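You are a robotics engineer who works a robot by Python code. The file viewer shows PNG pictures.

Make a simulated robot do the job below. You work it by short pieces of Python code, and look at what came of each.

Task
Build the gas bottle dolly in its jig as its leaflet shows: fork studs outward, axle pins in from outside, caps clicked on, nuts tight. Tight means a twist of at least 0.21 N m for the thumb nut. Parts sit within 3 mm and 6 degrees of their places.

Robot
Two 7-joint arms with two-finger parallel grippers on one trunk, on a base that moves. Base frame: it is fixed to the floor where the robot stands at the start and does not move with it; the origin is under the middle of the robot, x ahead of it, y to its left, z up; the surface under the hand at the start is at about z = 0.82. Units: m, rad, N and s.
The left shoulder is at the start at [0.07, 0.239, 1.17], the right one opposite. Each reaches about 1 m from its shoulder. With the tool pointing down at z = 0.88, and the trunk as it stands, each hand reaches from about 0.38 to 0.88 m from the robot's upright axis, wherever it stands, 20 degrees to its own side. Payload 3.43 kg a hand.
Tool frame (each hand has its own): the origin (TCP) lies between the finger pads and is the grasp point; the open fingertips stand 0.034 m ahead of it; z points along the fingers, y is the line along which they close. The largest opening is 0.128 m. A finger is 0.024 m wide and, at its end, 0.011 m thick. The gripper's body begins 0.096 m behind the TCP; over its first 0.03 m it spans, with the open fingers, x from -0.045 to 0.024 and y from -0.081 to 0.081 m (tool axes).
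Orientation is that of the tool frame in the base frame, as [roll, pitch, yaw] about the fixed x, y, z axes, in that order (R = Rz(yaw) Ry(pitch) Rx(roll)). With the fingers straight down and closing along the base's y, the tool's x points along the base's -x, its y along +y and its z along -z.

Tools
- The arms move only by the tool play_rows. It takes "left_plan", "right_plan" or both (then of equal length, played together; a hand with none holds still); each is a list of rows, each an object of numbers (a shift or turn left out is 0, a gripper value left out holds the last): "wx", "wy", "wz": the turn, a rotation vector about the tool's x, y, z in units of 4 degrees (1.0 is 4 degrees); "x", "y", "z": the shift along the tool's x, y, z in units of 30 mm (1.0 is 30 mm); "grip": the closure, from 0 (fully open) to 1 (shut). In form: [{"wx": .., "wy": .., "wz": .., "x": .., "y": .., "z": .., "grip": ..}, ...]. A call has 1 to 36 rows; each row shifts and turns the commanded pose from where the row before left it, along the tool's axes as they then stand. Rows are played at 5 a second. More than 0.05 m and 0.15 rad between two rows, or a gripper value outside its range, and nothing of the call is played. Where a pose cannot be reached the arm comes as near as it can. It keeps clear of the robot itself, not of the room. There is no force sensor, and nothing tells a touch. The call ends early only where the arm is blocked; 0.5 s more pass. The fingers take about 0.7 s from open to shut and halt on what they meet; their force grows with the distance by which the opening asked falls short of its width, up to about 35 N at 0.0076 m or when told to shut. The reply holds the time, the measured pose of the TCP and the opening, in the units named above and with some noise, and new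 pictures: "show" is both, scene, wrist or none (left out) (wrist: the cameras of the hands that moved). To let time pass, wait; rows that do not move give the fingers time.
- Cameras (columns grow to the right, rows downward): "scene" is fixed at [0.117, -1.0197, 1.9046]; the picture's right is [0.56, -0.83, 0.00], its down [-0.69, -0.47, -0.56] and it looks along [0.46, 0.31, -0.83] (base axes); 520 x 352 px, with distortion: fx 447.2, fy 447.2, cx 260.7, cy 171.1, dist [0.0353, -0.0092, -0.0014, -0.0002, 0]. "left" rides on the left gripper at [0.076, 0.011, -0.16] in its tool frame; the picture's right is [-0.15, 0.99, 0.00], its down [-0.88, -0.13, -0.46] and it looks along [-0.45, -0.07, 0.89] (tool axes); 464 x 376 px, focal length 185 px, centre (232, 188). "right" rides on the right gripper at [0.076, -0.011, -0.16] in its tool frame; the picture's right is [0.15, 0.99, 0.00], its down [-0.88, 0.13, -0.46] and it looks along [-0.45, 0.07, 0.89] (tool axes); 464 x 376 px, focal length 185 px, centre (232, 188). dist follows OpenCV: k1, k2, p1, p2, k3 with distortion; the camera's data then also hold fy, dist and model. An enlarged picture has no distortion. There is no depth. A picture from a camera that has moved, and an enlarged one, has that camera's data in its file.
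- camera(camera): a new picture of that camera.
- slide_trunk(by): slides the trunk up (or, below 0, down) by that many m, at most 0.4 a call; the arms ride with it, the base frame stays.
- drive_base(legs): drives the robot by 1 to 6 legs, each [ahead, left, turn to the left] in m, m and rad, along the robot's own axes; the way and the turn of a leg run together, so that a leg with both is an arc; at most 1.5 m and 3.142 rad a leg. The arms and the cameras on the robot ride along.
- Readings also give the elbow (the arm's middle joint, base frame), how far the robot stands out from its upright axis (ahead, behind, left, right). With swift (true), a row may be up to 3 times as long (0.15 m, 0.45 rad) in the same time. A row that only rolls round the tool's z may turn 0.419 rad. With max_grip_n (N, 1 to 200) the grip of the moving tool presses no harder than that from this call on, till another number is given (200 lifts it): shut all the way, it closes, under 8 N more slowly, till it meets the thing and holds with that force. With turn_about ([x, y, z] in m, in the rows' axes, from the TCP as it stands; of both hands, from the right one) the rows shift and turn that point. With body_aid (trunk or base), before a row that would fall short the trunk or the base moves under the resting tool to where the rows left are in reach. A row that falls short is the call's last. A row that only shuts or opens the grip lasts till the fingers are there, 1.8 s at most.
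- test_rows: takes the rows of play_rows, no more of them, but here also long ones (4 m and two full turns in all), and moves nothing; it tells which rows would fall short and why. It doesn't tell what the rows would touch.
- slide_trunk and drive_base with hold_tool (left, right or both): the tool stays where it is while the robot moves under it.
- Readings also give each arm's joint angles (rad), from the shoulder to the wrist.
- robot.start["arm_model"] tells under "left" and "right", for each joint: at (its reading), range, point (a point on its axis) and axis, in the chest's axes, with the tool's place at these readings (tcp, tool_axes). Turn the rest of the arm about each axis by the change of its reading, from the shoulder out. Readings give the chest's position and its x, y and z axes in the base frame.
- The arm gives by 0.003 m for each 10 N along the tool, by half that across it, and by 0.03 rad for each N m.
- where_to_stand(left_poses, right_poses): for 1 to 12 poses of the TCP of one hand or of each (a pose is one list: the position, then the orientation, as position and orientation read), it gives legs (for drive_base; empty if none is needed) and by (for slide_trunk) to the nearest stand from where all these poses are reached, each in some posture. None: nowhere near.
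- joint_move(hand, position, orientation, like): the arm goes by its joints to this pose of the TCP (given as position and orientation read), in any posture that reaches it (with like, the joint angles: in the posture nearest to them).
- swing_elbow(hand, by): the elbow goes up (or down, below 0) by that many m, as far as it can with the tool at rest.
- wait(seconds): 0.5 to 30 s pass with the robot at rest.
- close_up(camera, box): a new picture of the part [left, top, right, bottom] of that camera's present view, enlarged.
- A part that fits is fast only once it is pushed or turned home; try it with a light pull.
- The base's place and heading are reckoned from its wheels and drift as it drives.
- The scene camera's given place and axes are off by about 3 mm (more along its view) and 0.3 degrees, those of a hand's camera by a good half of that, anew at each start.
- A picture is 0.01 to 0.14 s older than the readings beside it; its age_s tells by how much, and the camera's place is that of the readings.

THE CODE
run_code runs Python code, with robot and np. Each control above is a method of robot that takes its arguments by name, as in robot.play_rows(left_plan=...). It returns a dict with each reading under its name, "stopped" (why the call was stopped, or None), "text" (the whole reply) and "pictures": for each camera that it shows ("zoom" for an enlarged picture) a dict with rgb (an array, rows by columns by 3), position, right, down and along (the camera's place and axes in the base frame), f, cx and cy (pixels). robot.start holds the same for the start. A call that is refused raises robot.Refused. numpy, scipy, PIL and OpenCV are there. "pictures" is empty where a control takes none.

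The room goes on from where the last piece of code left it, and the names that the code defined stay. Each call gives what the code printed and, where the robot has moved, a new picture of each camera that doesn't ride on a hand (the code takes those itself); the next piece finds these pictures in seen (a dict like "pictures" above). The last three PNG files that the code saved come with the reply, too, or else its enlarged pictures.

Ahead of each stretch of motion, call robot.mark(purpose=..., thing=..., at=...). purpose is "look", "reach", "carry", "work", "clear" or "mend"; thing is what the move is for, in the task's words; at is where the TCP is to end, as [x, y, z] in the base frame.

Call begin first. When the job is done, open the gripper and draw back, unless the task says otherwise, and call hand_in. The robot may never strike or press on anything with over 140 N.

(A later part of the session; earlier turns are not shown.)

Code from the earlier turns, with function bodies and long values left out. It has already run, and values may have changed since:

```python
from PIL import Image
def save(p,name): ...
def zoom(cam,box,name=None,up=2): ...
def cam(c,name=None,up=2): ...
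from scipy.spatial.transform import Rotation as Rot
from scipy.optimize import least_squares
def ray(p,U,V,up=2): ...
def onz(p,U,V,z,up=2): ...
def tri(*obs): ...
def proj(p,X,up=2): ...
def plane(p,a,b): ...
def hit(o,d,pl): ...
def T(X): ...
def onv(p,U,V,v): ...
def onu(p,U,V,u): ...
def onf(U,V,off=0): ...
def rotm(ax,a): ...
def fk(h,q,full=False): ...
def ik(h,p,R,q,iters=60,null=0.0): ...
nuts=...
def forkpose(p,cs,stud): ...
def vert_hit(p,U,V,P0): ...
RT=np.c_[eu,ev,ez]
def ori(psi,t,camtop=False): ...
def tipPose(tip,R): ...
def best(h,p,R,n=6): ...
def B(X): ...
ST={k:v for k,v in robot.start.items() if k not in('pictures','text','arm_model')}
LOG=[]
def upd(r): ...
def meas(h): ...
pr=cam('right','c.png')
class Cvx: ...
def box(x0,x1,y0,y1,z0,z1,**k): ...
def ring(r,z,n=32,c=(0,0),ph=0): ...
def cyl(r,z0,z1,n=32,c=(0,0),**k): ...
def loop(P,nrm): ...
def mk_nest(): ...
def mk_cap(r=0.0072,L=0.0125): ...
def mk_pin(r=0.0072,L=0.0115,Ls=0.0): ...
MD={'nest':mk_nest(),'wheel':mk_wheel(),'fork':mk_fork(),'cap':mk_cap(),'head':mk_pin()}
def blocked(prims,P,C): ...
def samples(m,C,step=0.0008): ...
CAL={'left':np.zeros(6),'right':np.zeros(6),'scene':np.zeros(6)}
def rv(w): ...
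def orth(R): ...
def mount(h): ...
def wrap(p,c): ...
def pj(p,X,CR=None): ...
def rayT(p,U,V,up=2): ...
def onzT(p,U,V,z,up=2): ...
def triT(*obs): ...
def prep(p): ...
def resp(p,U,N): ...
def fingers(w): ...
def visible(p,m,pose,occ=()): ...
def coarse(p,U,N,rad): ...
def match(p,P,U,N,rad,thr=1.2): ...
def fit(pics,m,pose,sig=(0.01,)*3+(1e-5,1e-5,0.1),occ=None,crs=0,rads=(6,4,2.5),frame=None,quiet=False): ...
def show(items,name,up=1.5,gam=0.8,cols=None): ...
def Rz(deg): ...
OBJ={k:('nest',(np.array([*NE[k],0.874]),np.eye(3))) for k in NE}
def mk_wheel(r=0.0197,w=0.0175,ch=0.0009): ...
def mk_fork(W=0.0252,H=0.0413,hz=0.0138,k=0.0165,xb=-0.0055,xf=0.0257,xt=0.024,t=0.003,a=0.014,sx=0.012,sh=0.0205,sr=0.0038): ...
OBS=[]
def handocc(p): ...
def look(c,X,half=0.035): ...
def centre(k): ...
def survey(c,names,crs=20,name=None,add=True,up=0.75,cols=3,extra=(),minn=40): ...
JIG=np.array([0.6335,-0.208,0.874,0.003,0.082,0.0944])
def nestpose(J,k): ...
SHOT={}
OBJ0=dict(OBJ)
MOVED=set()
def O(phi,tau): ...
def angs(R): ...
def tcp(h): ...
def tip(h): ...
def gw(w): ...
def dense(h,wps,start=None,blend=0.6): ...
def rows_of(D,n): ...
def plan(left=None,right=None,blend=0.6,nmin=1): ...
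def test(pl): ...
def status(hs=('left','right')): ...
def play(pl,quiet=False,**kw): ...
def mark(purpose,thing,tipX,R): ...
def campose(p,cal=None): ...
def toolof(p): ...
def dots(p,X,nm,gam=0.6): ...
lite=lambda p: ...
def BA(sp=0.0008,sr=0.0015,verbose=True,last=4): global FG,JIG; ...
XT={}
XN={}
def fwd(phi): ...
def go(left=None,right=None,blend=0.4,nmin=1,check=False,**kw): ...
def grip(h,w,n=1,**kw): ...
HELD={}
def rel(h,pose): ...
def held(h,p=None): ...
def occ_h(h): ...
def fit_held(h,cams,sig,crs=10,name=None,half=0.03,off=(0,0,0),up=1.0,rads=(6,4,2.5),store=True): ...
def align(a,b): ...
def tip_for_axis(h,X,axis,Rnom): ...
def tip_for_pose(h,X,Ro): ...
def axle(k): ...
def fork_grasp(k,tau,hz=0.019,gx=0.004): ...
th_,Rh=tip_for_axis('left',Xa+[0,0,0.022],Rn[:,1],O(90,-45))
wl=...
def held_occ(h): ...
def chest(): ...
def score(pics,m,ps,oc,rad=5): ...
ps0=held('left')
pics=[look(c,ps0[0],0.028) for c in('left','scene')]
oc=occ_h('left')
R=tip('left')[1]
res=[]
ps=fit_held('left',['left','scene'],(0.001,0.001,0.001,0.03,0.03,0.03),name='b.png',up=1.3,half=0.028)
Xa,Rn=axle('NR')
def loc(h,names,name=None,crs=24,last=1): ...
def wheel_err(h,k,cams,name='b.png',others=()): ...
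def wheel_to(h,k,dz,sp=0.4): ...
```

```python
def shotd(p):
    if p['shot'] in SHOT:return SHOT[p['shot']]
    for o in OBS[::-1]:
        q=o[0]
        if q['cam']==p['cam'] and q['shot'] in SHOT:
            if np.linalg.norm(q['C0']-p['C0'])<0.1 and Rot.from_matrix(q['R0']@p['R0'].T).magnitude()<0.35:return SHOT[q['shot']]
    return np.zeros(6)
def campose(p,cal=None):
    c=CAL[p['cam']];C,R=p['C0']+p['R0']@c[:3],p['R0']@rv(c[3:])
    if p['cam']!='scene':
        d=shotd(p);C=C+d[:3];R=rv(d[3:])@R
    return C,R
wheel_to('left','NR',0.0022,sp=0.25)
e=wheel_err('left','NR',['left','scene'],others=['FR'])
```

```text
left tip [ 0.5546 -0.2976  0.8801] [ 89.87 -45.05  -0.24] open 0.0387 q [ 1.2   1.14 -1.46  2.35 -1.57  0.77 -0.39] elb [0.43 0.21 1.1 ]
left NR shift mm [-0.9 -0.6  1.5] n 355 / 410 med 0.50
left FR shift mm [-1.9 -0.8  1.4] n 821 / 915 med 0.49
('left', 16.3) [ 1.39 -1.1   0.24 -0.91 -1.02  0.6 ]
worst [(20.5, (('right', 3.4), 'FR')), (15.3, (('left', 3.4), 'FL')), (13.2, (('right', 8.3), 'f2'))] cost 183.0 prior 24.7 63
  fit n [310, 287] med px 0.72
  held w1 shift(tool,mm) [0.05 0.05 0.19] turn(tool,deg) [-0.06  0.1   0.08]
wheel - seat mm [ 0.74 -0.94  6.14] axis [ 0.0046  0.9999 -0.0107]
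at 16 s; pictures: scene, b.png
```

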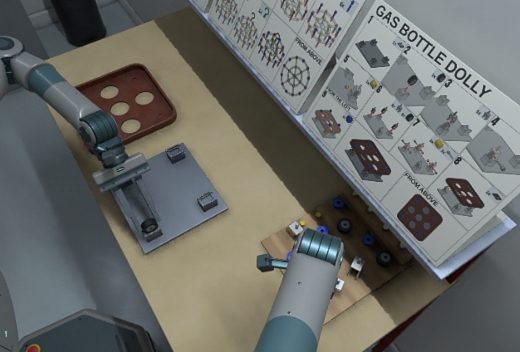

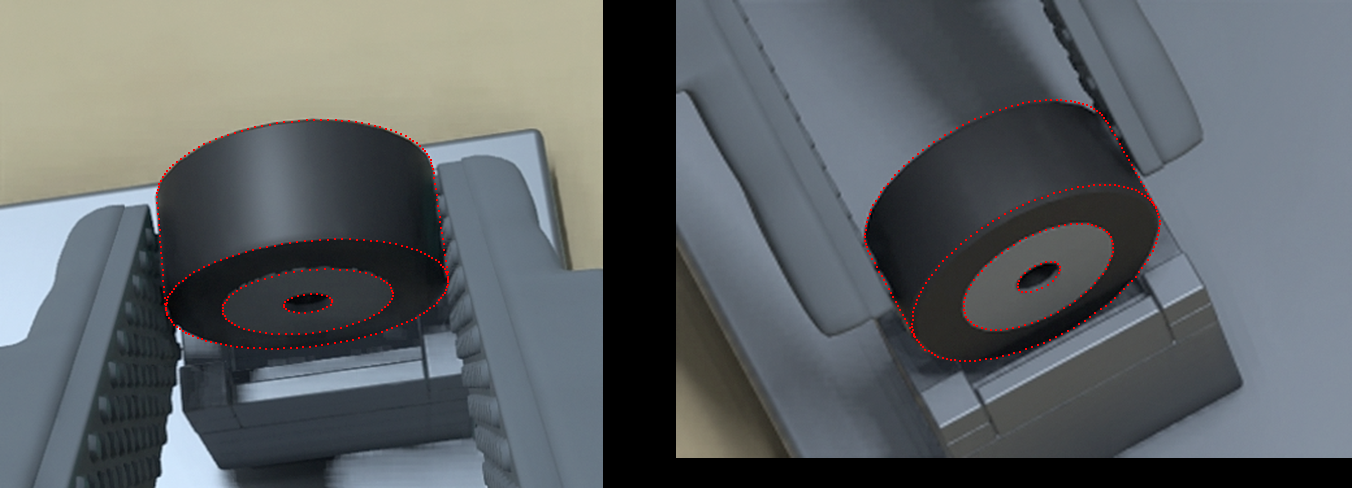

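```python
def nudge(h,d,w=None,n=2,about=None,g=None,**kw):
    """small shift d (table frame) and turn w (rotvec) about a point, spread over n rows"""
    p,R=tcp(h);d=np.array(d,float);w=np.zeros(3) if w is None else np.array(w,float);c=p+0.034*R[:,2] if about is None else np.array(about)
    rows=[];pk,Rk=p,R
    for k in range(1,n+1):
        Q=rv(w*k/n);pn=c+d*k/n+Q@(p-c);Rn_=Q@R;dd=Rk.T@(pn-pk)/0.03;ww=np.degrees(Rot.from_matrix(Rk.T@Rn_).as_rotvec())/4
        r=dict(x=float(dd[0]),y=float(dd[1]),z=float(dd[2]),wx=float(ww[0]),wy=float(ww[1]),wz=float(ww[2]))
        if g is not None:r['grip']=gw(g)
        rows.append(r);pk,Rk=pn,Rn_
    if kw.pop('rows',False):return rows
    return play({h+'_plan':rows},**kw)
robot.mark(purpose='mend',thing='wheel',at=ST['left_position'])
nudge('left',[-0.0003,0.0007,0.004])
e=wheel_err('left','NR',['left','scene'],others=['FR'],name=None)
```

```text
left tip [ 0.5563 -0.2969  0.8793] [ 90.12 -44.91  -0.33] open 0.0387 q [ 1.2   1.14 -1.46  2.35 -1.58  0.77 -0.38] elb [0.43 0.21 1.1 ]
left NR shift mm [1.1 0.  0.6] n 365 / 382 med 0.47
left FR shift mm [0.3 0.1 0.4] n 800 / 915 med 0.50
('left', 16.9) [ 0.34 -0.65  0.65 -0.76 -0.58  0.08]
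worst [(20.6, (('right', 3.4), 'FR')), (15.4, (('left', 3.4), 'FL')), (13.2, (('right', 8.3), 'f2'))] cost 188.7 prior 25.5 65
  fit n [311, 280] med px 0.60
  held w1 shift(tool,mm) [ 0.01 -0.04  0.07] turn(tool,deg) [ 0.06  0.04 -0.05]
wheel - seat mm [ 0.7  -1.14  6.14] axis [ 0.0003  1.     -0.0096]
at 17 s; pictures: scene, 294_zoom.png, 297_zoom.png, 299_zoom.png
```

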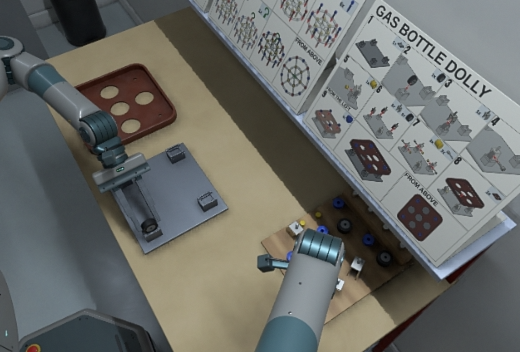

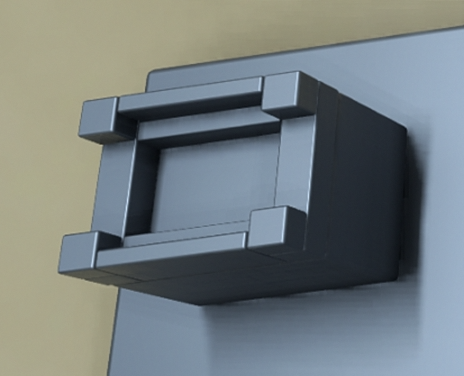

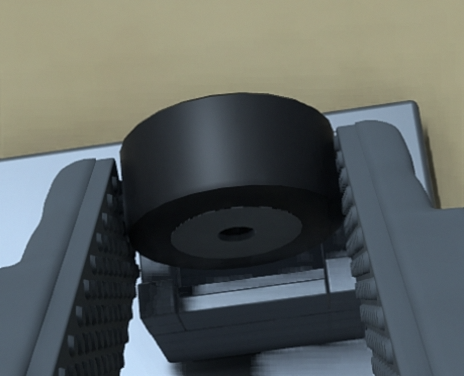

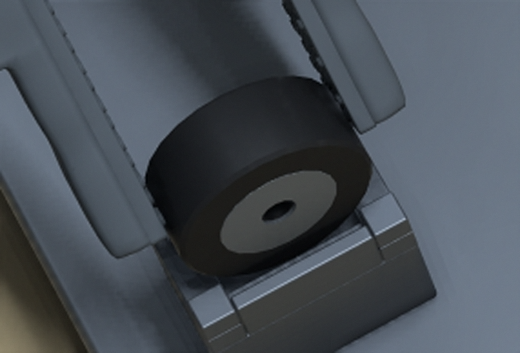

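```python
def blank(): Image.new('RGB',(8,8)).save('z.png')
nudge('left',[-0.0004,0.0012,0.0015])
e=wheel_err('left','NR',['left','scene'],others=['FR'],name=None);blank()
```

```text
left tip [ 0.5536 -0.2946  0.8809] [ 89.89 -44.5   -0.04] open 0.0387 q [ 1.2   1.14 -1.46  2.35 -1.58  0.78 -0.38] elb [0.43 0.21 1.1 ]
left NR shift mm [-0.4  0.6  2.2] n 365 / 433 med 0.62
left FR shift mm [-1.6  0.7  2.6] n 826 / 915 med 0.48
('left', 17.5) [ 0.66 -0.81 -0.4  -0.63 -0.21  0.55]
worst [(20.5, (('right', 3.4), 'FR')), (15.0, (('left', 3.4), 'FL')), (13.3, (('right', 8.3), 'f2'))] cost 196.2 prior 27.5 67
  fit n [310, 281] med px 0.62
  held w1 shift(tool,mm) [-0.05 -0.03  0.26] turn(tool,deg) [ 0.06  0.   -0.07]
wheel - seat mm [-0.41  0.32  6.01] axis [ 0.0017  1.     -0.0025]
at 17 s; pictures: scene, z.png
```

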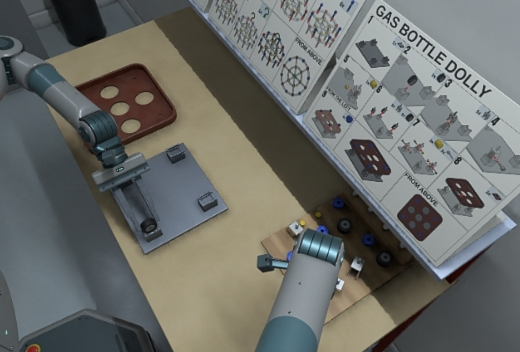

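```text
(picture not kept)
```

```python
robot.mark(purpose='carry',thing='wheel',at=ST['left_position'])
nudge('left',[0.0001,-0.0001,-0.0038])
e=wheel_err('left','NR',['left','scene'],others=['FR'],name='b.png')
```

```text
left tip [ 0.5544 -0.2935  0.8761] [ 90.07 -44.63  -0.03] open 0.0387 q [ 1.19  1.14 -1.46  2.35 -1.58  0.77 -0.39] elb [0.43 0.21 1.1 ]
left NR shift mm [ 0.3  1.5 -0.4] n 360 / 329 med 0.45
left FR shift mm [-0.7  2.  -0.2] n 802 / 915 med 0.48
('left', 18.1) [ 0.38 -1.61  0.68 -1.34 -0.73 -1.16]
worst [(20.8, (('right', 3.4), 'FR')), (15.2, (('left', 3.4), 'FL')), (13.3, (('right', 8.3), 'f2'))] cost 205.1 prior 30.6 69
  fit n [302, 288] med px 0.67
  held w1 shift(tool,mm) [ 0.04  0.05 -0.02] turn(tool,deg) [-0.06 -0.05  0.07]
wheel - seat mm [-0.19  0.43  3.6 ] axis [ 0.0025  1.     -0.0048]
at 18 s; pictures: scene, b.png
```

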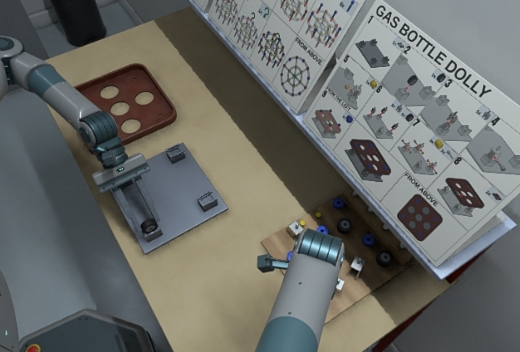

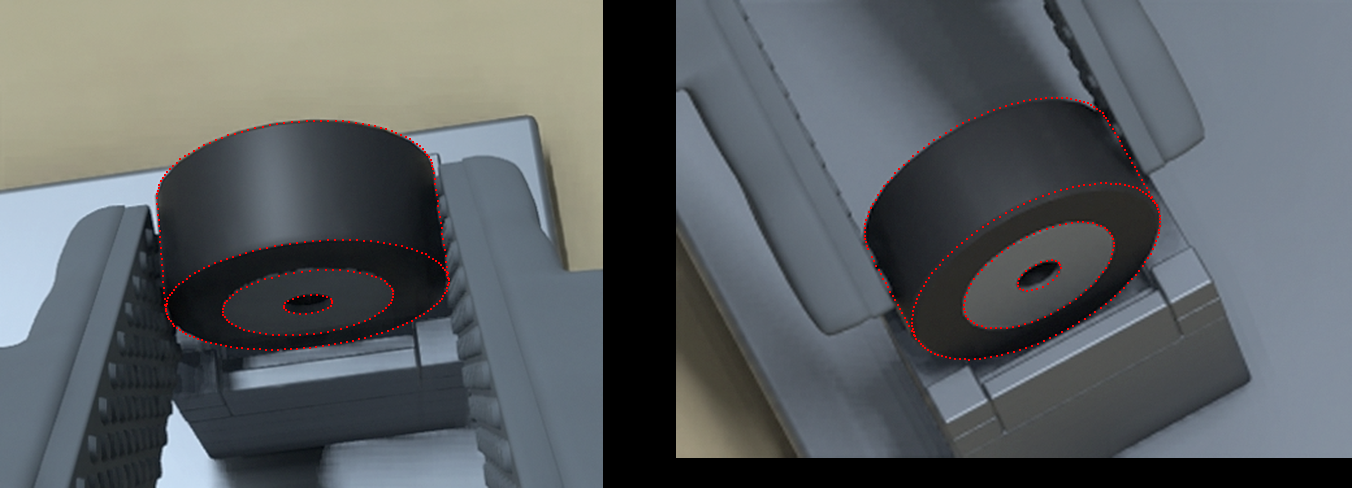

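```python
t,R=tip('left')
t2=t+[0.0,0.06,0.075]
mark('clear','wheel',t2,R)
pl=plan(left=[(t+[0,0.008,0.015],R,0.055,0.5),(t2,R,0.055)],blend=0.4)
for r_ in pl['left_plan']:r_['grip']=gw(0.055)
pl['left_plan']=[dict(grip=gw(0.055))]+pl['left_plan']
play(pl)
del HELD['left']
def wheel_check(k,cams,name='b.png'):
    Xa,Rn=axle(k);R0=Rn@np.array([[1,0,0],[0,0,1.],[0,-1,0]]);pics=[look(c,Xa,0.034) for c in cams]
    oc=lambda p:handocc(p)+[(MD['nest']['pr'],nestpose(JIG,k))]
    ps,ob=fit(pics,MD['wheel'],(Xa,R0),sig=(0.002,0.002,0.002,0.05,1e-5,0.05),occ=oc,crs=12)
    print('wheel',k,'- seat',np.round((ps[0]-Xa)*1e3,2),'axis',ps[1][:,2]);OBJ['W'+k]=('wheel',ps)
    if name:show([(p,[(MD['wheel'],ps)],oc) for p in pics],name,up=1.2)
    return ps
loc('left',['FR','NL','FL'])
wheel_check('NR',['left','scene']);
```

```text
left tip [ 0.553  -0.2379  0.9526] [ 89.85 -44.78  -0.1 ] open 0.0548 q [ 1.29  1.31 -1.34  2.36 -1.26  0.9  -0.56] elb [0.38 0.25 1.14]
left FR shift mm [-1.3 -1.4  2.6] n 817 / 914 med 0.53
NL hidden 0
FL hidden 0
('left', 19.8) [ 0.58 -0.13 -0.19 -0.01 -0.38  0.33]
worst [(20.7, (('right', 3.4), 'FR')), (15.1, (('left', 3.4), 'FL')), (13.3, (('right', 8.3), 'f2'))] cost 208.1 prior 31.3 70
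  fit n [293, 245] med px 0.69
wheel NR - seat [ 0.6   0.15 -0.07] axis [-0.001   0.9999 -0.0134]
at 20 s; pictures: scene, b.png
```

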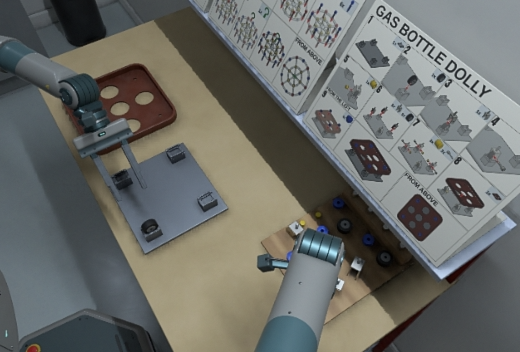

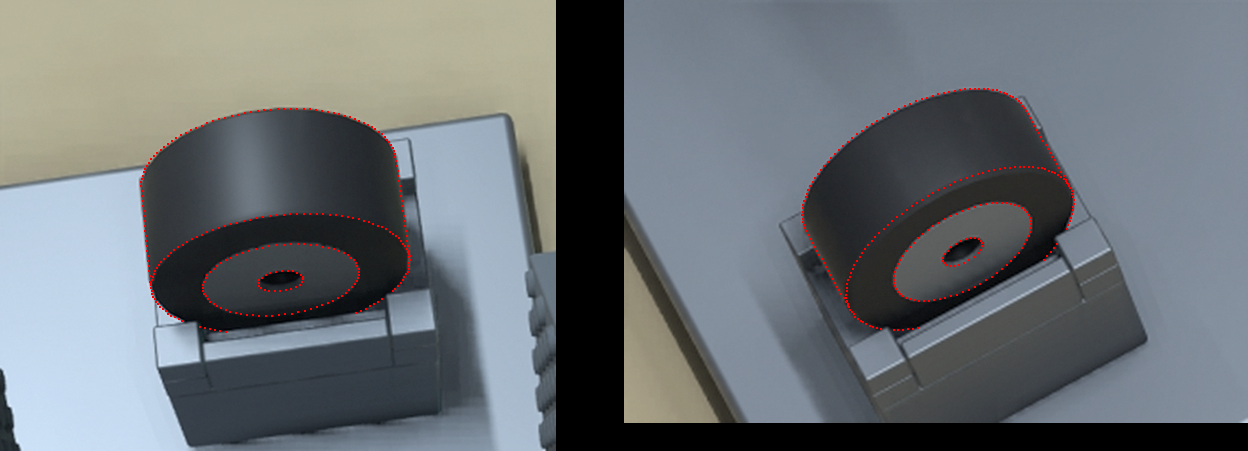

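```python
pc,Rc=chest()
def fkT(h,q,full=False):
    p,R,P,A=fk(h,q,True);return (pc+Rc@p+0.034*(Rc@R)[:,2],Rc@R)+((P@Rc.T+pc,) if full else ())
def ikT(h,t,R,q,**k): return ik(h,Rc.T@(np.array(t)-0.034*R[:,2]-pc),Rc.T@R,q,**k)
qa=np.array(ST['right_joint angles']);ta,Ra=fkT('right',qa);print(ta,tip('right')[0])
def seg(qa,qb):
    P=np.array([fkT('right',qa+(qb-qa)*s)[0] for s in np.linspace(0,1,21)]);a,b=P[0],P[-1];d=b-a
    s=np.clip((P-a)@d/(d@d+1e-12),0,1);return np.linalg.norm(P-a-s[:,None]*d,axis=1).max(),P[:,2].min(),P[:,0].max(),np.linalg.norm(np.diff(P,axis=0),axis=1).sum()
out=[]
for u in(0.45,0.52,0.6,0.68,0.74):
  for v in(-0.7,-0.8,-0.9):
    for z in(0.93,1.0):
      b=None
      for j1 in(0.3,0.8,1.3,1.8):
        q,e=ikT('right',[u,v,z],O(-59,10),[j1,1.0,-j1,1.9,-1.3,1.4,-1.0])
        if e<1e-3 and q[1]<1.5:
            s=seg(qa,q)
            if b is None or s[0]<b[0][0]:b=(s,q)
      if b:print(u,v,z,np.round(b[0],2),np.round(b[1],2))
```

```text
[ 0.7355 -0.6931  0.9761] [ 0.7388 -0.6957  0.973 ]
0.45 -0.8 1.0 [0.19 0.98 0.74 0.66] [ 1.29  1.29 -0.88  2.48 -1.43  1.98 -1.05]
0.45 -0.9 1.0 [0.13 0.98 0.74 0.55] [ 0.66  1.5  -0.3   2.31 -1.54  1.9  -1.46]
0.52 -0.7 0.93 [0.3  0.89 0.74 0.82] [ 1.26  0.94 -1.09  2.41 -1.66  1.98 -0.82]
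0.52 -0.7 1.0 [0.28 0.94 0.74 0.78] [ 1.5   0.94 -1.15  2.37 -1.46  1.98 -0.79]
0.52 -0.8 0.93 [0.23 0.91 0.74 0.74] [ 1.01  1.14 -0.8   2.33 -1.73  1.98 -1.17]
0.52 -0.8 1.0 [0.21 0.97 0.74 0.73] [ 1.37  1.18 -1.01  2.29 -1.54  1.98 -1.14]
0.52 -0.9 0.93 [0.17 0.93 0.74 0.66] [ 0.72  1.29 -0.49  2.18 -1.79  1.91 -1.51]
0.52 -0.9 1.0 [0.15 0.98 0.74 0.68] [ 1.09  1.32 -0.71  2.14 -1.64  1.98 -1.49]
0.6 -0.7 0.93 [0.35 0.87 0.74 0.91] [ 1.27  0.85 -1.1   2.16 -1.76  1.98 -0.99]
0.6 -0.7 1.0 [0.34 0.92 0.74 0.88] [ 1.5   0.85 -1.18  2.13 -1.58  1.98 -0.97]
0.6 -0.8 0.93 [0.28 0.9  0.74 0.85] [ 1.12  1.02 -0.9   2.09 -1.82  1.98 -1.29]
0.6 -0.8 1.0 [0.27 0.94 0.74 0.84] [ 1.41  1.04 -1.08  2.06 -1.65  1.98 -1.25]
0.6 -0.9 0.93 [0.23 0.92 0.74 0.8 ] [ 0.93  1.11 -0.65  1.95 -1.9   1.97 -1.6 ]
0.6 -0.9 1.0 [0.22 0.96 0.74 0.81] [ 1.27  1.17 -0.91  1.92 -1.74  1.98 -1.56]
0.68 -0.7 0.93 [0.41 0.84 0.74 1.04] [ 1.83  0.77 -1.86  1.9  -1.59  1.48 -1.1 ]
0.68 -0.7 1.0 [0.4  0.89 0.74 1.02] [ 1.93  0.77 -1.81  1.87 -1.48  1.58 -1.14]
0.68 -0.8 0.93 [0.35 0.87 0.74 0.97] [ 1.18  0.87 -0.93  1.83 -1.92  1.98 -1.43]
0.68 -0.8 1.0 [0.34 0.91 0.74 0.96] [ 1.42  0.9  -1.09  1.8  -1.76  1.98 -1.4 ]
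0.68 -0.9 0.93 [0.31 0.89 0.74 0.95] [ 1.08  0.96 -0.77  1.7  -2.    1.96 -1.71]
0.68 -0.9 1.0 [0.3  0.93 0.74 0.95] [ 1.34  1.   -0.96  1.67 -1.85  1.98 -1.67]
0.74 -0.7 0.93 [0.46 0.82 0.74 1.13] [ 1.8   0.68 -1.86  1.68 -1.57  1.47 -1.23]
0.74 -0.7 1.0 [0.45 0.86 0.74 1.11] [ 1.89  0.68 -1.81  1.65 -1.49  1.57 -1.27]
0.74 -0.8 0.93 [0.4  0.82 0.74 1.11] [ 1.8   0.83 -1.86  1.61 -1.59  1.47 -1.44]
0.74 -0.8 1.0 [0.39 0.87 0.74 1.1 ] [ 1.89  0.82 -1.82  1.58 -1.53  1.58 -1.47]
0.74 -0.9 0.93 [0.36 0.83 0.74 1.11] [ 1.79  0.94 -1.86  1.48 -1.6   1.46 -1.68]
0.74 -0.9 1.0 [0.36 0.87 0.74 1.11] [ 1.89  0.93 -1.82  1.45 -1.56  1.57 -1.71]
at 20 s; pictures: none, as the robot has not moved
```

```python
print('rack on floor',T(onz(pr,155,385,0)),T(onz(pr,33,57,0)))
def jmove(h,t,R,like):
    p=B(np.array(t)-0.034*R[:,2]);e=Rot.from_matrix(RT@R).as_euler('xyz')
    r=upd(robot.joint_move(hand=h,position=[float(a) for a in p],orientation=[float(a) for a in e],like=[float(a) for a in like]));print(r['stopped']);status([h]);return r
tj=np.array([0.53,-0.87,1.0]);Rj=O(-59,0)
q,e=ikT('right',tj,Rj,[1.2,1.3,-1.0,2.15,-1.4,1.7,-1.4]);print(q,e,seg(qa,q))
assert T(onz(pr,33,57,0))[1]<-1.4
mark('reach','fork',tj,Rj)
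jmove('right',tj,Rj,q)
gf,Rf=fork_grasp('f3',10);pf=gf-0.05*Rf[:,2]
wr=[(pf+[-0.06,-0.025,0.02],Rf,0.052),(pf,Rf,0.05,0.6)]
test(plan(right=wr,blend=0.8))
```

```text
rack on floor [ 1.1409 -2.0024  0.    ] [ 0.1632 -2.0038  0.    ]
[ 1.317   1.2981 -0.975   2.0326 -1.4707  1.9129 -1.4752] 2.2921659259431107e-07 (np.float64(0.1864625168615681), np.float64(0.9760787220323213), np.float64(0.7355401880754502), np.float64(0.7330283600168201))
None
right tip [ 0.5293 -0.8708  1.0005] [-59.     0.06  -0.11] open 0.0602 q [ 1.26  1.28 -0.9   2.05 -1.47  1.95 -1.45] elb [ 0.26 -1.03  1.15]
test 13 rows: every row is in reach
at 27 s; pictures: scene
```

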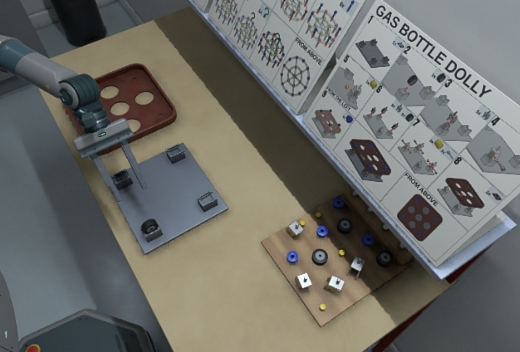

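```python
survey('scene',['FL'],crs=8)
mark('reach','fork',pf,Rf)
go(right=wr,blend=0.8)
loc('right',['f3','f2','w2','c3','f1','c4'],name='a.png')
zoom('scene',[270,190,430,320],'b.png')
gf,Rf=fork_grasp('f3',10);t,R=tip('right');print(R.T@(gf-t)*1e3,angs(R),angs(Rf))
```

```text
scene FL shift mm [-0.7 -2.3  3.1] n 813 / 892 med 0.68
right tip [ 0.8556 -0.6551  0.8988] [-59.13   9.95  -0.04] open 0.05 q [ 1.49  0.41 -1.43  1.18 -1.85  1.67 -1.46] elb [ 0.55 -0.79  1.15]
right f3 shift mm [-0.1 -1.4  0.9] n 412 / 484 med 0.64
right f2 shift mm [ 6.3 -2.8  0.5] n 56 / 600 med 0.97
right w2 shift mm [-0.3 -1.4  1.5] n 278 / 320 med 0.66
right c3 shift mm [ 0.7 -1.8 -0.1] n 74 / 77 med 0.58
right f1 shift mm [ 0.8 -0.8 -1.7] n 417 / 476 med 0.74
right c4 shift mm [ 0.3 -2.8 -1.7] n 70 / 77 med 0.75
('right', 30.3) [-0.57  1.   -0.47  1.4  -0.84 -0.08]
worst [(3823.3, (('right', 30.3), 'f2')), (32.7, (('scene', 3.4), 'f2')), (26.5, (('right', 30.3), 'f1'))] cost 2181.5 prior 34.5 77
[-2.1678 -0.3662 51.7548] [-59.13   9.9    0.04] [-59.09  10.     0.  ]
at 30 s; pictures: scene, a.png, b.png
```

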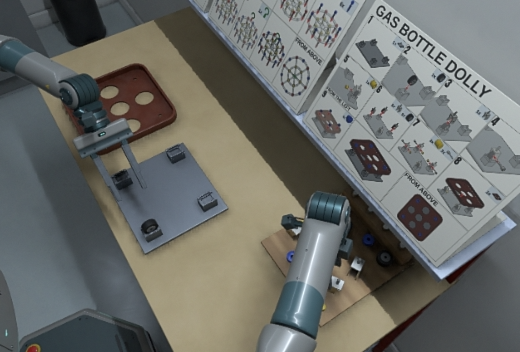

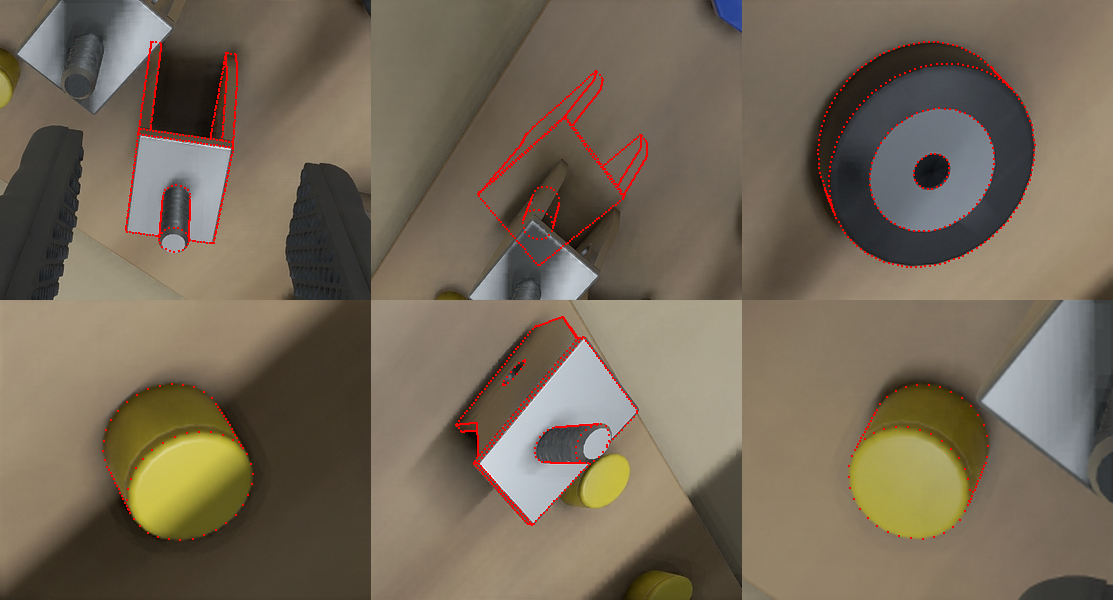

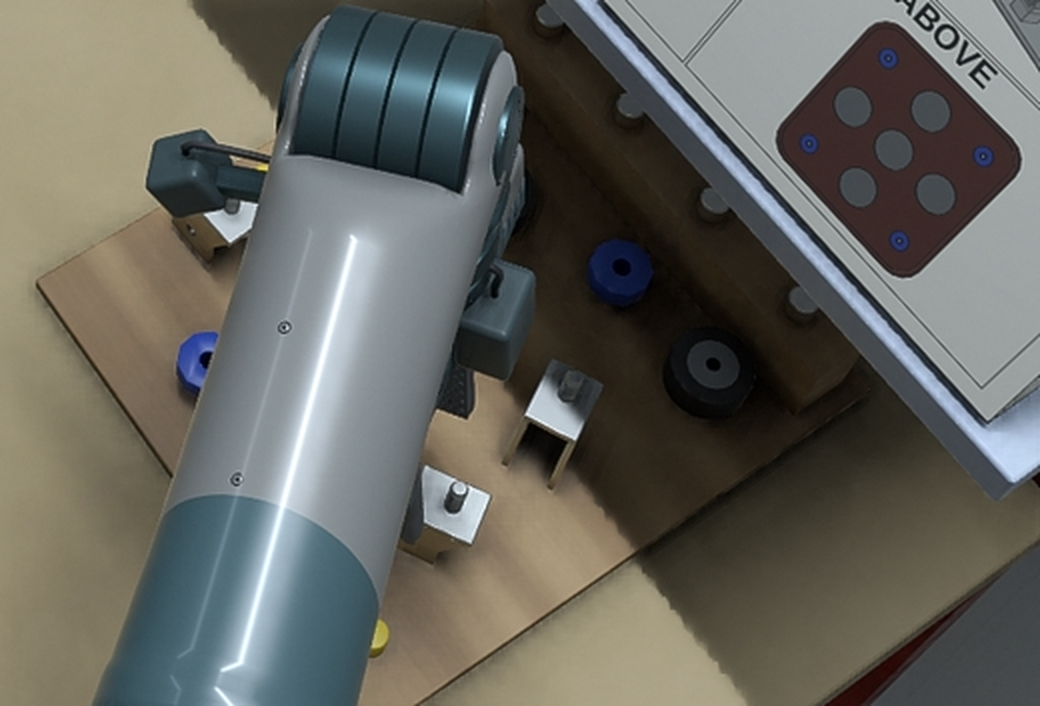

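```python
bad=[i for i,o in enumerate(OBS) if o[1]=='f2' and o[0]['shot'][1]>30]
for i in bad[::-1]:del OBS[i]
BA(verbose=0,last=1)
print(OBJ['f2'][1][0],OBJ0['f2'][1][0],XN['f2'])
pr=cam('right','a.png')
p=look('right',np.array([0.81,-0.65,0.86]),0.06)
show([(p,[(MD['fork'],OBJ['f2'][1])])],'b.png',up=2)
D=dense('right',wr,start=(tj,Rj),blend=0.8)
X=D[0];print(X[::12])
print([ (l['clock'],l['chest position'],l['trunk travel left (down, up)']) for l in LOG[-3:]])
```

```text
('right', 30.3) [ 0.13  0.95 -0.45  1.17  0.89  0.37]
worst [(20.2, (('right', 3.4), 'FR')), (17.5, (('right', 30.3), 'f1')), (15.5, (('left', 3.4), 'FL'))] cost 229.3 prior 32.0 76
[ 0.8059 -0.6132  0.8288] [ 0.8038 -0.6188  0.8335] [0.0021 0.0056 0.005 ]
[[ 0.53   -0.87    1.    ]
 [ 0.5304 -0.8698  0.9999]
 [ 0.5332 -0.8677  0.999 ]
 [ 0.5414 -0.8619  0.9965]
 [ 0.5561 -0.8515  0.9919]
 [ 0.5752 -0.8379  0.9859]
 [ 0.5959 -0.8232  0.9795]
 [ 0.6168 -0.8084  0.973 ]
 [ 0.6376 -0.7936  0.9665]
 [ 0.6584 -0.7788  0.96  ]
 [ 0.6792 -0.764   0.9535]
 [ 0.7001 -0.7492  0.947 ]
 [ 0.7209 -0.7344  0.9405]
 [ 0.7417 -0.7196  0.934 ]
 [ 0.7623 -0.7051  0.9276]
 [ 0.7819 -0.692   0.9215]
 [ 0.7996 -0.6813  0.9158]
 [ 0.8152 -0.6734  0.9107]
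 [ 0.8294 -0.6671  0.906 ]
 [ 0.8416 -0.662   0.9019]
 [ 0.8505 -0.6583  0.899 ]
 [ 0.8549 -0.6565  0.8975]
 [ 0.8562 -0.6559  0.8971]]
[(19.8, [-0.0438, -0.3864, 1.1698], [-0.65, 0.29]), (26.6, [-0.0447, -0.3874, 1.1711], [-0.65, 0.29]), (30.3, [-0.0437, -0.3875, 1.1711], [-0.65, 0.29])]
at 30 s; pictures: a.png, b.png
```

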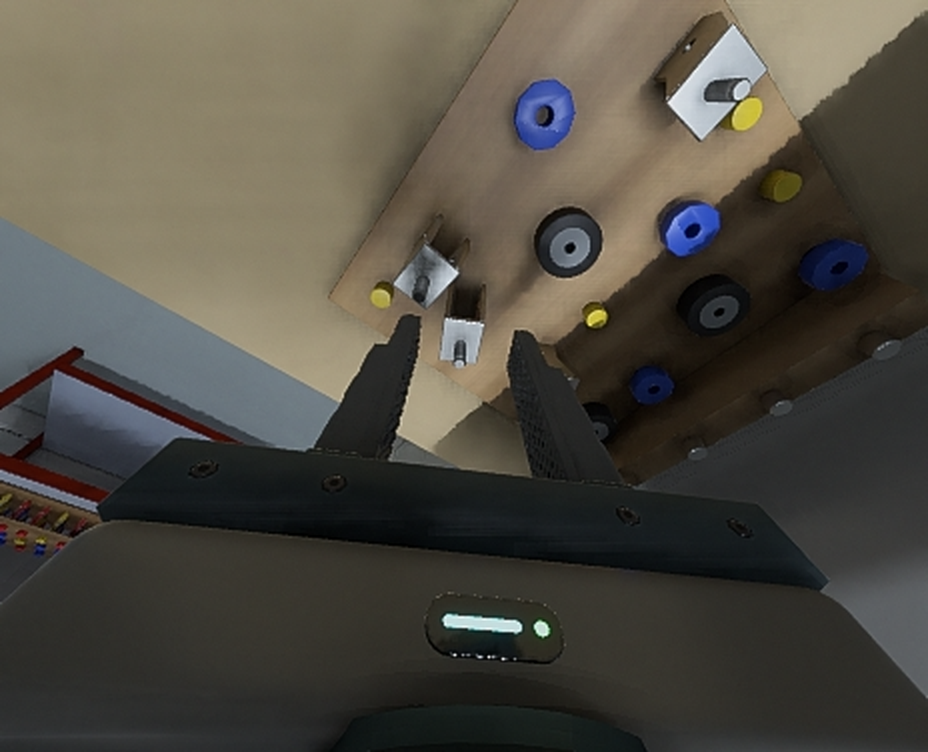

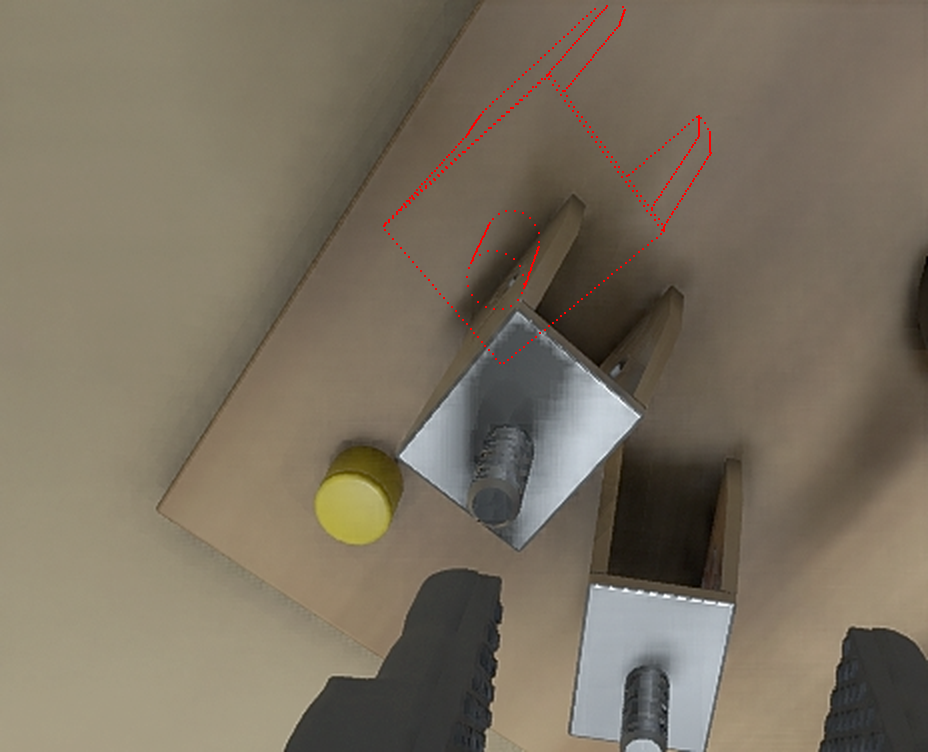

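```python
def pnp(p,pts,uv,pose,up=2,sig=(1,)*6):
    X0,R0=pose;pts=np.array(pts);uv=np.array(uv)/up;sig=np.array(sig)
    f=lambda x:np.r_[(pj(p,pts@(rv(x[3:])@R0).T+X0+x[:3])-uv).ravel(),x/sig]
    s=least_squares(f,np.zeros(6),x_scale=1e-3);print('pnp rms',np.sqrt(np.mean(s.fun[:-6]**2)));return X0+s.x[:3],rv(s.x[3:])@R0
H=0.0413;h=0.0126
ps=pnp(p,[(-0.0055,-h,H),(-0.0055,h,H),(0.0257,h,H),(0.0257,-h,H),(0.012,0,H+0.022),(-0.014,-h,0),(-0.014,h,0)],[(518,311),(642,416),(521,551),(399,457),(493,501),(573,193),(684,297)],OBJ['f2'][1])
print(ps[0],np.degrees(Rot.from_matrix(ps[1]).as_euler('xyz')))
ps,ob=fit([p],MD['fork'],ps,sig=(0.003,)*3+(0.05,)*3,occ=handocc)
print(ps[0],np.degrees(Rot.from_matrix(ps[1]).as_euler('xyz')))
show([(p,[(MD['fork'],ps)])],'b.png',up=1.5)
print(OBJ['f3'][1][0],OBJ['c4'][1][0])
```

```text
pnp rms 0.7822545524907754
[ 0.8222 -0.6399  0.8246] [  0.2086   0.2527 -92.088 ]
  fit n [565] med px 0.66
[ 0.8219 -0.6395  0.8263] [ -0.0052   0.1474 -91.5931]
[ 0.8587 -0.6601  0.8288] [ 0.8099 -0.6908  0.842 ]
at 30 s; pictures: b.png
```

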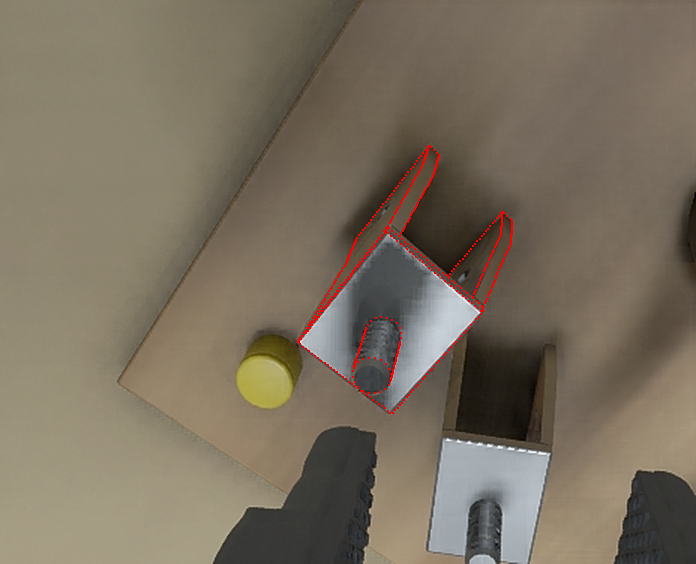

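```python
MOVED.add('f2');del OBJ['f2']
def addobj(k,t,pose): OBJ[k]=(t,pose);OBJ0[k]=(t,(pose[0]-[0,0,XT.get(t,0)],pose[1]))
addobj('f5','fork',(np.array([0.822,-0.6385,OBJ['f3'][1][0][2]]),Rz(-91.6)))
def mk_nut():
    return dict(pr=[cyl(0.015,0.008,0.0195,10),cyl(0.009,0,0.008,20)],ln=loop(ring(0.0043,0.0196,16),(0,0,1)))
MD['nut']=mk_nut()
for k,v in nuts.items():OBJ[k]=('nut',(np.array([v[0]+0.003,v[1]+0.005,0.829]),np.eye(3)))
def handbody(w):
    out=[]
    for s in(1,-1):
        out.append(box(-0.012,0.012,s*w/2,s*(w/2+0.012),0.008,0.034,edges=False));out.append(box(-0.0125,0.0125,s*w/2,s*(w/2+0.021),-0.096,0.008,edges=False))
    out+=[box(-0.027,0.026,-0.085,0.085,-0.155,-0.096,edges=False),box(-0.05,0,-0.03,0.03,-0.16,-0.1,edges=False),box(0.06,0.105,-0.03,0.03,-0.195,-0.15,edges=False),cyl(0.046,-0.2,-0.15,12,edges=False),box(-0.05,0.05,-0.05,0.05,-0.285,-0.2,edges=False)]
    return out
def surf(m):
    if 'sp' not in m:
        P=[]
        for c in m['pr']:
            for a,b,_,_ in c.E or []:
                n=int(np.linalg.norm(b-a)/0.002)+2;P+=list(a+np.linspace(0,1,n)[:,None]*(b-a))
            P+=list(c.V)
        m['sp']=np.array(P)
    return m['sp']
SHELF=np.array([[u,v,z] for v in np.arange(-0.85,0.5,0.01) for u,z in[(0.931,1.103),(0.931,1.118),(0.96,1.103),(1.0,1.103),(0.955,1.16),(0.975,1.21)]])
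def clearance(t,R,w,skip=(),n=4):
    p=t-0.034*R[:,2];hb=handbody(w);out=[]
    sets={k:surf(MD[o[0]])@o[1][1].T+o[1][0] for k,o in OBJ.items() if k not in skip};sets['shelf']=SHELF
    for k,P in sets.items():
        Q=(P-p)@R;d=[(Q@c.eq[:,:3].T+c.eq[:,3]).max(1).min() for c in hb];out.append((round(min(d)*1e3,1),k,int(np.argmin(d))))
    return [(float(a),b,c) for a,b,c in sorted(out)[:n]]
loc('right',['f5','f3'])
for gx in(0.004,0.008,0.012,0.014):
  for hz in(0.02,0.025):
    g,R=fork_grasp('f3',10,hz,gx);print(gx,hz,clearance(g,R,0.034,['f3']),clearance(g-0.02*R[:,2],R,0.034,['f3'],1))
```

```text
right f5 shift mm [-0.3 -0.5 -0.7] n 472 / 608 med 0.66
right f3 shift mm [-0.2  0.2  0.4] n 406 / 465 med 0.60
('right', 30.3) [ 0.17  0.97 -0.45  1.07  1.01  0.41]
worst [(20.1, (('right', 3.4), 'FR')), (17.4, (('right', 30.3), 'f1')), (15.6, (('left', 3.4), 'FL'))] cost 234.8 prior 31.8 78
0.004 0.02 [(-2.8, 'f5', 2), (14.9, 'f4', 1), (18.2, 'shelf', 8), (21.4, 'c4', 2)] [(-2.9, 'f5', 2)]
0.004 0.025 [(-2.0, 'f5', 2), (15.6, 'f4', 1), (17.3, 'shelf', 8), (21.4, 'c4', 2)] [(1.1, 'f5', 2)]
0.008 0.02 [(1.0, 'f5', 2), (14.6, 'f4', 1), (17.3, 'shelf', 8), (21.4, 'c4', 2)] [(1.0, 'f5', 2)]
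0.008 0.025 [(1.9, 'f5', 2), (15.3, 'f4', 1), (17.3, 'shelf', 8), (21.4, 'c4', 2)] [(1.9, 'f5', 2)]
0.012 0.02 [(4.5, 'f5', 3), (14.4, 'f4', 1), (17.3, 'shelf', 8), (21.4, 'c4', 2)] [(5.0, 'f5', 2)]
0.012 0.025 [(5.8, 'f5', 2), (15.1, 'f4', 1), (17.3, 'shelf', 8), (21.4, 'c4', 2)] [(5.8, 'f5', 2)]
0.014 0.02 [(6.4, 'f5', 3), (14.2, 'f4', 1), (16.8, 'shelf', 8), (21.4, 'c4', 2)] [(6.9, 'f5', 2)]
0.014 0.025 [(7.3, 'f5', 3), (15.0, 'f4', 1), (15.9, 'shelf', 8), (21.4, 'c4', 2)] [(7.8, 'f5', 2)]
at 30 s; pictures: 383_zoom.png, 385_zoom.png
```

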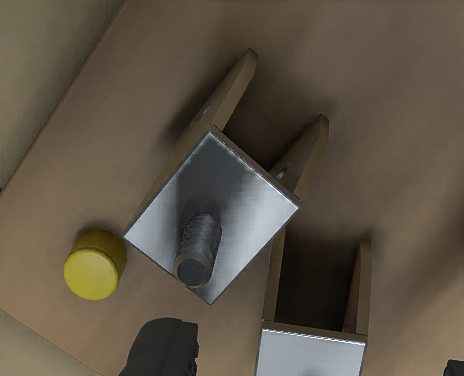

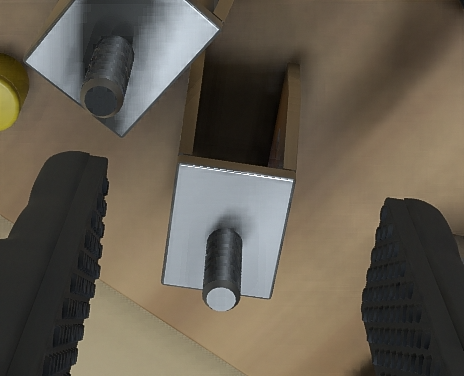

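```python
gf,Rf=fork_grasp('f3',10,0.023,0.013)
mark('reach','fork',gf,Rf)
go(right=[(gf-0.04*Rf[:,2],Rf,0.034,0.2),(gf,Rf,0.034,0.3)],blend=0.4)
loc('right',['f3','f5','w2','c3'],name='a.png')
gf,Rf=fork_grasp('f3',10,0.023,0.013);t,R=tip('right');print('to go (tool mm)',R.T@(gf-t)*1e3,angs(R),angs(Rf))
```

```text
right tip [ 0.8652 -0.6737  0.8504] [-59.21  10.36   0.02] open 0.0337 q [ 1.44  0.41 -1.45  1.12 -1.89  1.59 -1.5 ] elb [ 0.54 -0.8   1.12]
right f3 shift mm [ 0.4 -0.8  1.2] n 499 / 587 med 0.57
right f5 shift mm [ 1.1 -1.6 -0.6] n 501 / 603 med 0.62
right w2 shift mm [ 0.7 -1.5  0.6] n 284 / 320 med 0.75
right c3 shift mm [ 1.6 -1.7 -0.9] n 75 / 78 med 0.44
('right', 32.1) [-0.78  1.93 -0.4   1.23  0.67  1.14]
worst [(20.1, (('right', 3.4), 'FR')), (17.5, (('right', 30.3), 'f1')), (15.9, (('left', 3.4), 'FL'))] cost 249.0 prior 35.1 82
to go (tool mm) [ 0.1415  1.3147 -1.4533] [-59.17  10.36   0.04] [-59.18  10.    -0.  ]
at 32 s; pictures: scene, a.png
```

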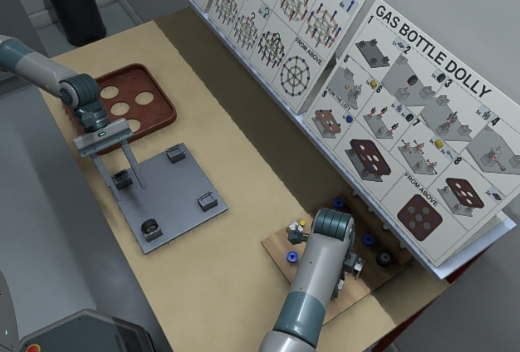

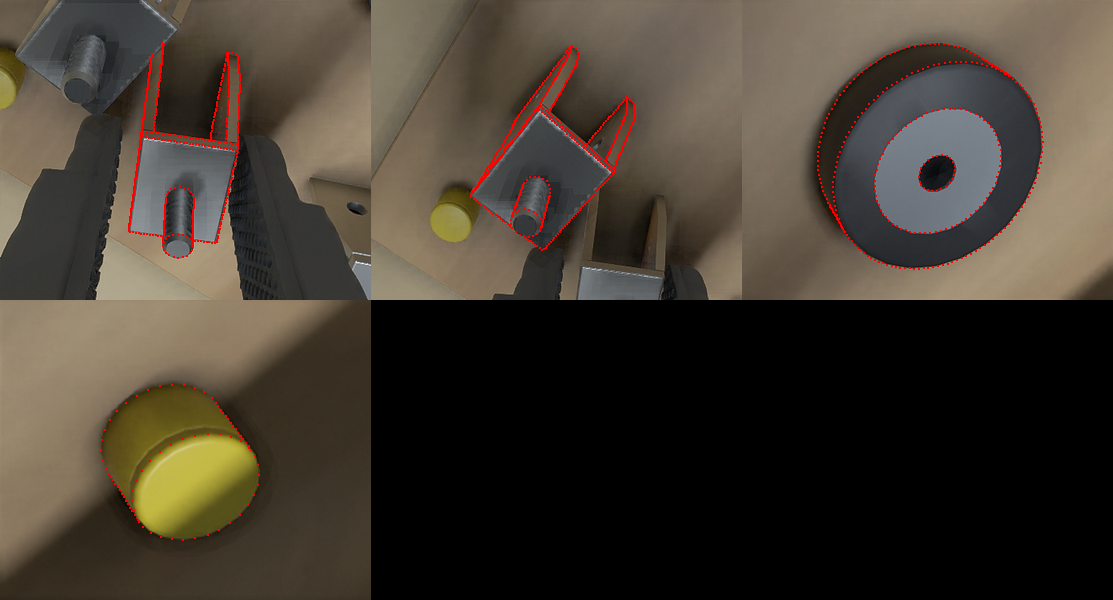

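```python
def take(h,k):
    t,pose=OBJ[k];HELD[h]=(k,MD[t],rel(h,pose));MOVED.add(k);del OBJ[k]
take('right','f3')
pl={'right_plan':nudge('right',R@[0,0.0012,0],n=1,rows=True)+[dict(grip=1.0)]}
play(pl)
ps=fit_held('right',['right'],(0.001,0.002,0.0005,0.02,0.02,0.02),name='a.png',up=1.5,half=0.04,off=(0.005,0,0.03),crs=12)
print(ps[0],np.degrees(Rot.from_matrix(ps[1]).as_euler('xyz')),HELD['right'][2])
def path_clear(h,wps,blend=0.6,w=None,skip=(),every=8):
    X,Q,g,L=dense(h,wps,blend=blend);res=[]
    for i in range(0,len(X),every):
        R=Rot.from_quat(Q[i]).as_matrix();ww=w if w is not None else 0.128*(1-g[i]);c=clearance(X[i],R,ww,skip,1)[0];d=(999,'')
        if h in HELD:
            _,m,(x,Rr)=HELD[h];P=(surf(m)@Rr.T+x)@R.T+X[i]
            for k,o in OBJ.items():
                if k in skip:continue
                Qq=(P-o[1][0])@o[1][1];d=min(d,(round(float(min((Qq@c_.eq[:,:3].T+c_.eq[:,3]).max(1).min() for c_ in MD[o[0]]['pr']))*1e3),k))
        res.append('%d:%s%d/%d%s'%(c[0],c[1],c[2],d[0],d[1]))
    print(' '.join(res))
t,R=tip('right')
out1=[(t+[0.004,-0.012,0.022],R,None,0.4),(t+[-0.025,-0.065,0.045],R,None,0.5),(np.array([0.78,-0.745,0.95]),O(-70,10),None,0.7)]
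path_clear('right',out1,w=0.025,blend=0.4,every=6)
```

```text
right tip [ 0.8649 -0.6712  0.8491] [-59.18  10.34  -0.1 ] open 0.0248 q [ 1.44  0.41 -1.45  1.12 -1.89  1.59 -1.5 ] elb [ 0.54 -0.8   1.12]
  fit n [463] med px 0.69
  held f3 shift(tool,mm) [ 0.04 -1.03 -0.28] turn(tool,deg) [-0.37 -0.13 -0.08]
[ 0.8582 -0.6595  0.8278] [  0.2147  -0.1051 -59.0494] (array([0.0171, 0.0003, 0.0186]), array([[-0.9841,  0.0013, -0.1777],
       [ 0.0023,  1.    , -0.0054],
       [ 0.1777, -0.0058, -0.9841]]))
4:f53/6f5 4:f53/6f5 5:f53/6f5 6:f53/7f5 8:f53/7f5 11:f53/8f5 13:shelf8/9f5 14:shelf8/9f5 12:shelf8/9f5 16:shelf8/7f5 16:shelf8/9f5 18:shelf8/13f5 21:shelf8/17c4 22:shelf8/15f5 23:shelf4/15f5 21:shelf4/19f5 19:shelf4/22f5 18:shelf4/25f5 19:shelf4/27f5 24:shelf4/28f5 27:shelf4/29f5 30:shelf4/30f5 37:shelf4/34f5 40:shelf4/40f5 43:shelf4/46f5 49:shelf4/49f5 53:shelf4/54f5 55:shelf4/57f5 55:shelf4/58f5 55:shelf4/59f5
at 33 s; pictures: scene, a.png
```

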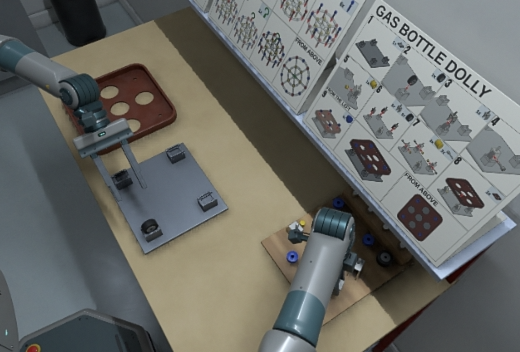

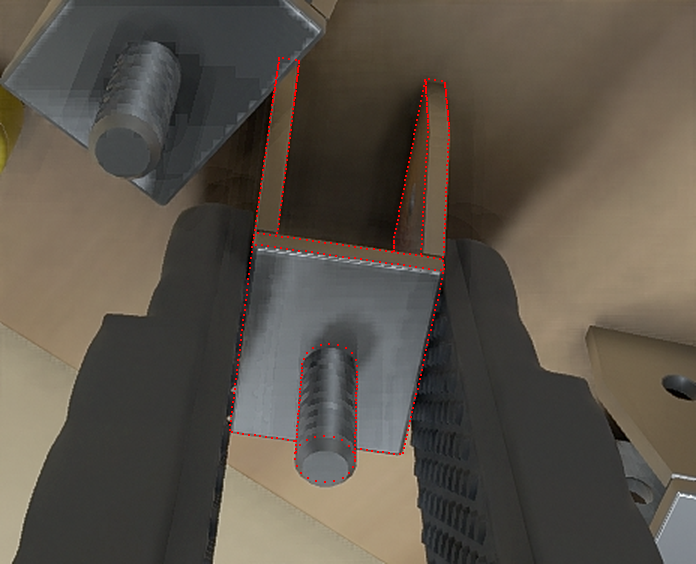

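```python
LEDGE=-0.0056
def fork_seat(k):
    X,R=nestpose(JIG,k);return X+[0,0,LEDGE],R@Rz(180 if k[0]=='N' else 0)
Xs,Rs=fork_seat('NR');th_,Rh=tip_for_pose('right',Xs+[0,0,0.075],Rs);print(th_,angs(Rh))
wr=out1+[(np.array([0.68,-0.63,0.995]),O(-105,10),None,0.85),(np.array([0.575,-0.43,0.995]),O(-155,10),None,0.85),(th_,Rh,None,0.6)]
wl=[(np.array([0.555,-0.125,0.96]),O(90,-45),0.03)]
pl=plan(left=wl,right=wr,blend=0.6);r=test(pl)
if r.get('every row is in reach') is not None or 'every row is in reach' in r['text']:
    mark('carry','fork',th_,Rh);play(pl)
    loc('right',['NR','FR','NL','FL'],name='a.png');loc('left',['NR','FR'],last=2)
    fit_held('right',['right','left'],(0.0005,0.0005,0.0005,0.02,0.02,0.02),name='b.png',up=1.4,half=0.045,off=(0.005,0,0.02),store=False)
```

```text
[ 0.5409 -0.2968  0.9587] [179.87  10.24  -0.31]
test 28 rows: every row is in reach
left tip [ 0.5548 -0.1233  0.9609] [ 89.87 -44.63  -0.03] open 0.0303 q [ 1.27  1.53 -1.31  2.22 -0.98  1.04 -0.98] elb [0.29 0.28 1.17]
right tip [ 0.5426 -0.3008  0.9638] [-179.93   10.2    -0.61] open 0.0248 q [ 1.8   0.03 -1.66  1.78 -1.18  1.43  1.6 ] elb [ 0.58 -0.64  1.27]
right NR shift mm [-1.3  0.5  1.6] n 648 / 677 med 0.63
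right FR shift mm [-1.6  0.7 -0. ] n 76 / 53 med 0.43
right NL shift mm [-1.5 -0.8  2.6] n 826 / 922 med 0.54
FL hidden 0
('right', 38.7) [ 1.02 -0.2  -0.51 -1.16 -1.18 -1.36]
worst [(20.3, (('right', 3.4), 'FR')), (17.4, (('right', 30.3), 'f1')), (14.6, (('left', 3.4), 'FL'))] cost 261.8 prior 38.2 85
left NR shift mm [-1.2  4.5  2.3] n 414 / 444 med 0.67
left FR shift mm [-1.7  3.3  1.5] n 778 / 870 med 0.62
('right', 38.7) [ 0.94 -0.11 -0.5  -1.1  -1.11 -1.37]
('left', 38.7) [ 0.84 -2.11 -0.56 -1.3   0.83  1.53]
worst [(20.6, (('right', 3.4), 'FR')), (17.3, (('right', 30.3), 'f1')), (15.0, (('left', 3.4), 'FL'))] cost 275.8 prior 42.8 87
  fit n [460, 215] med px 0.61
  held f3 shift(tool,mm) [ 0.16 -0.03 -0.03] turn(tool,deg) [ 0.24 -0.04  0.32]
at 39 s; pictures: scene, a.png, b.png
```

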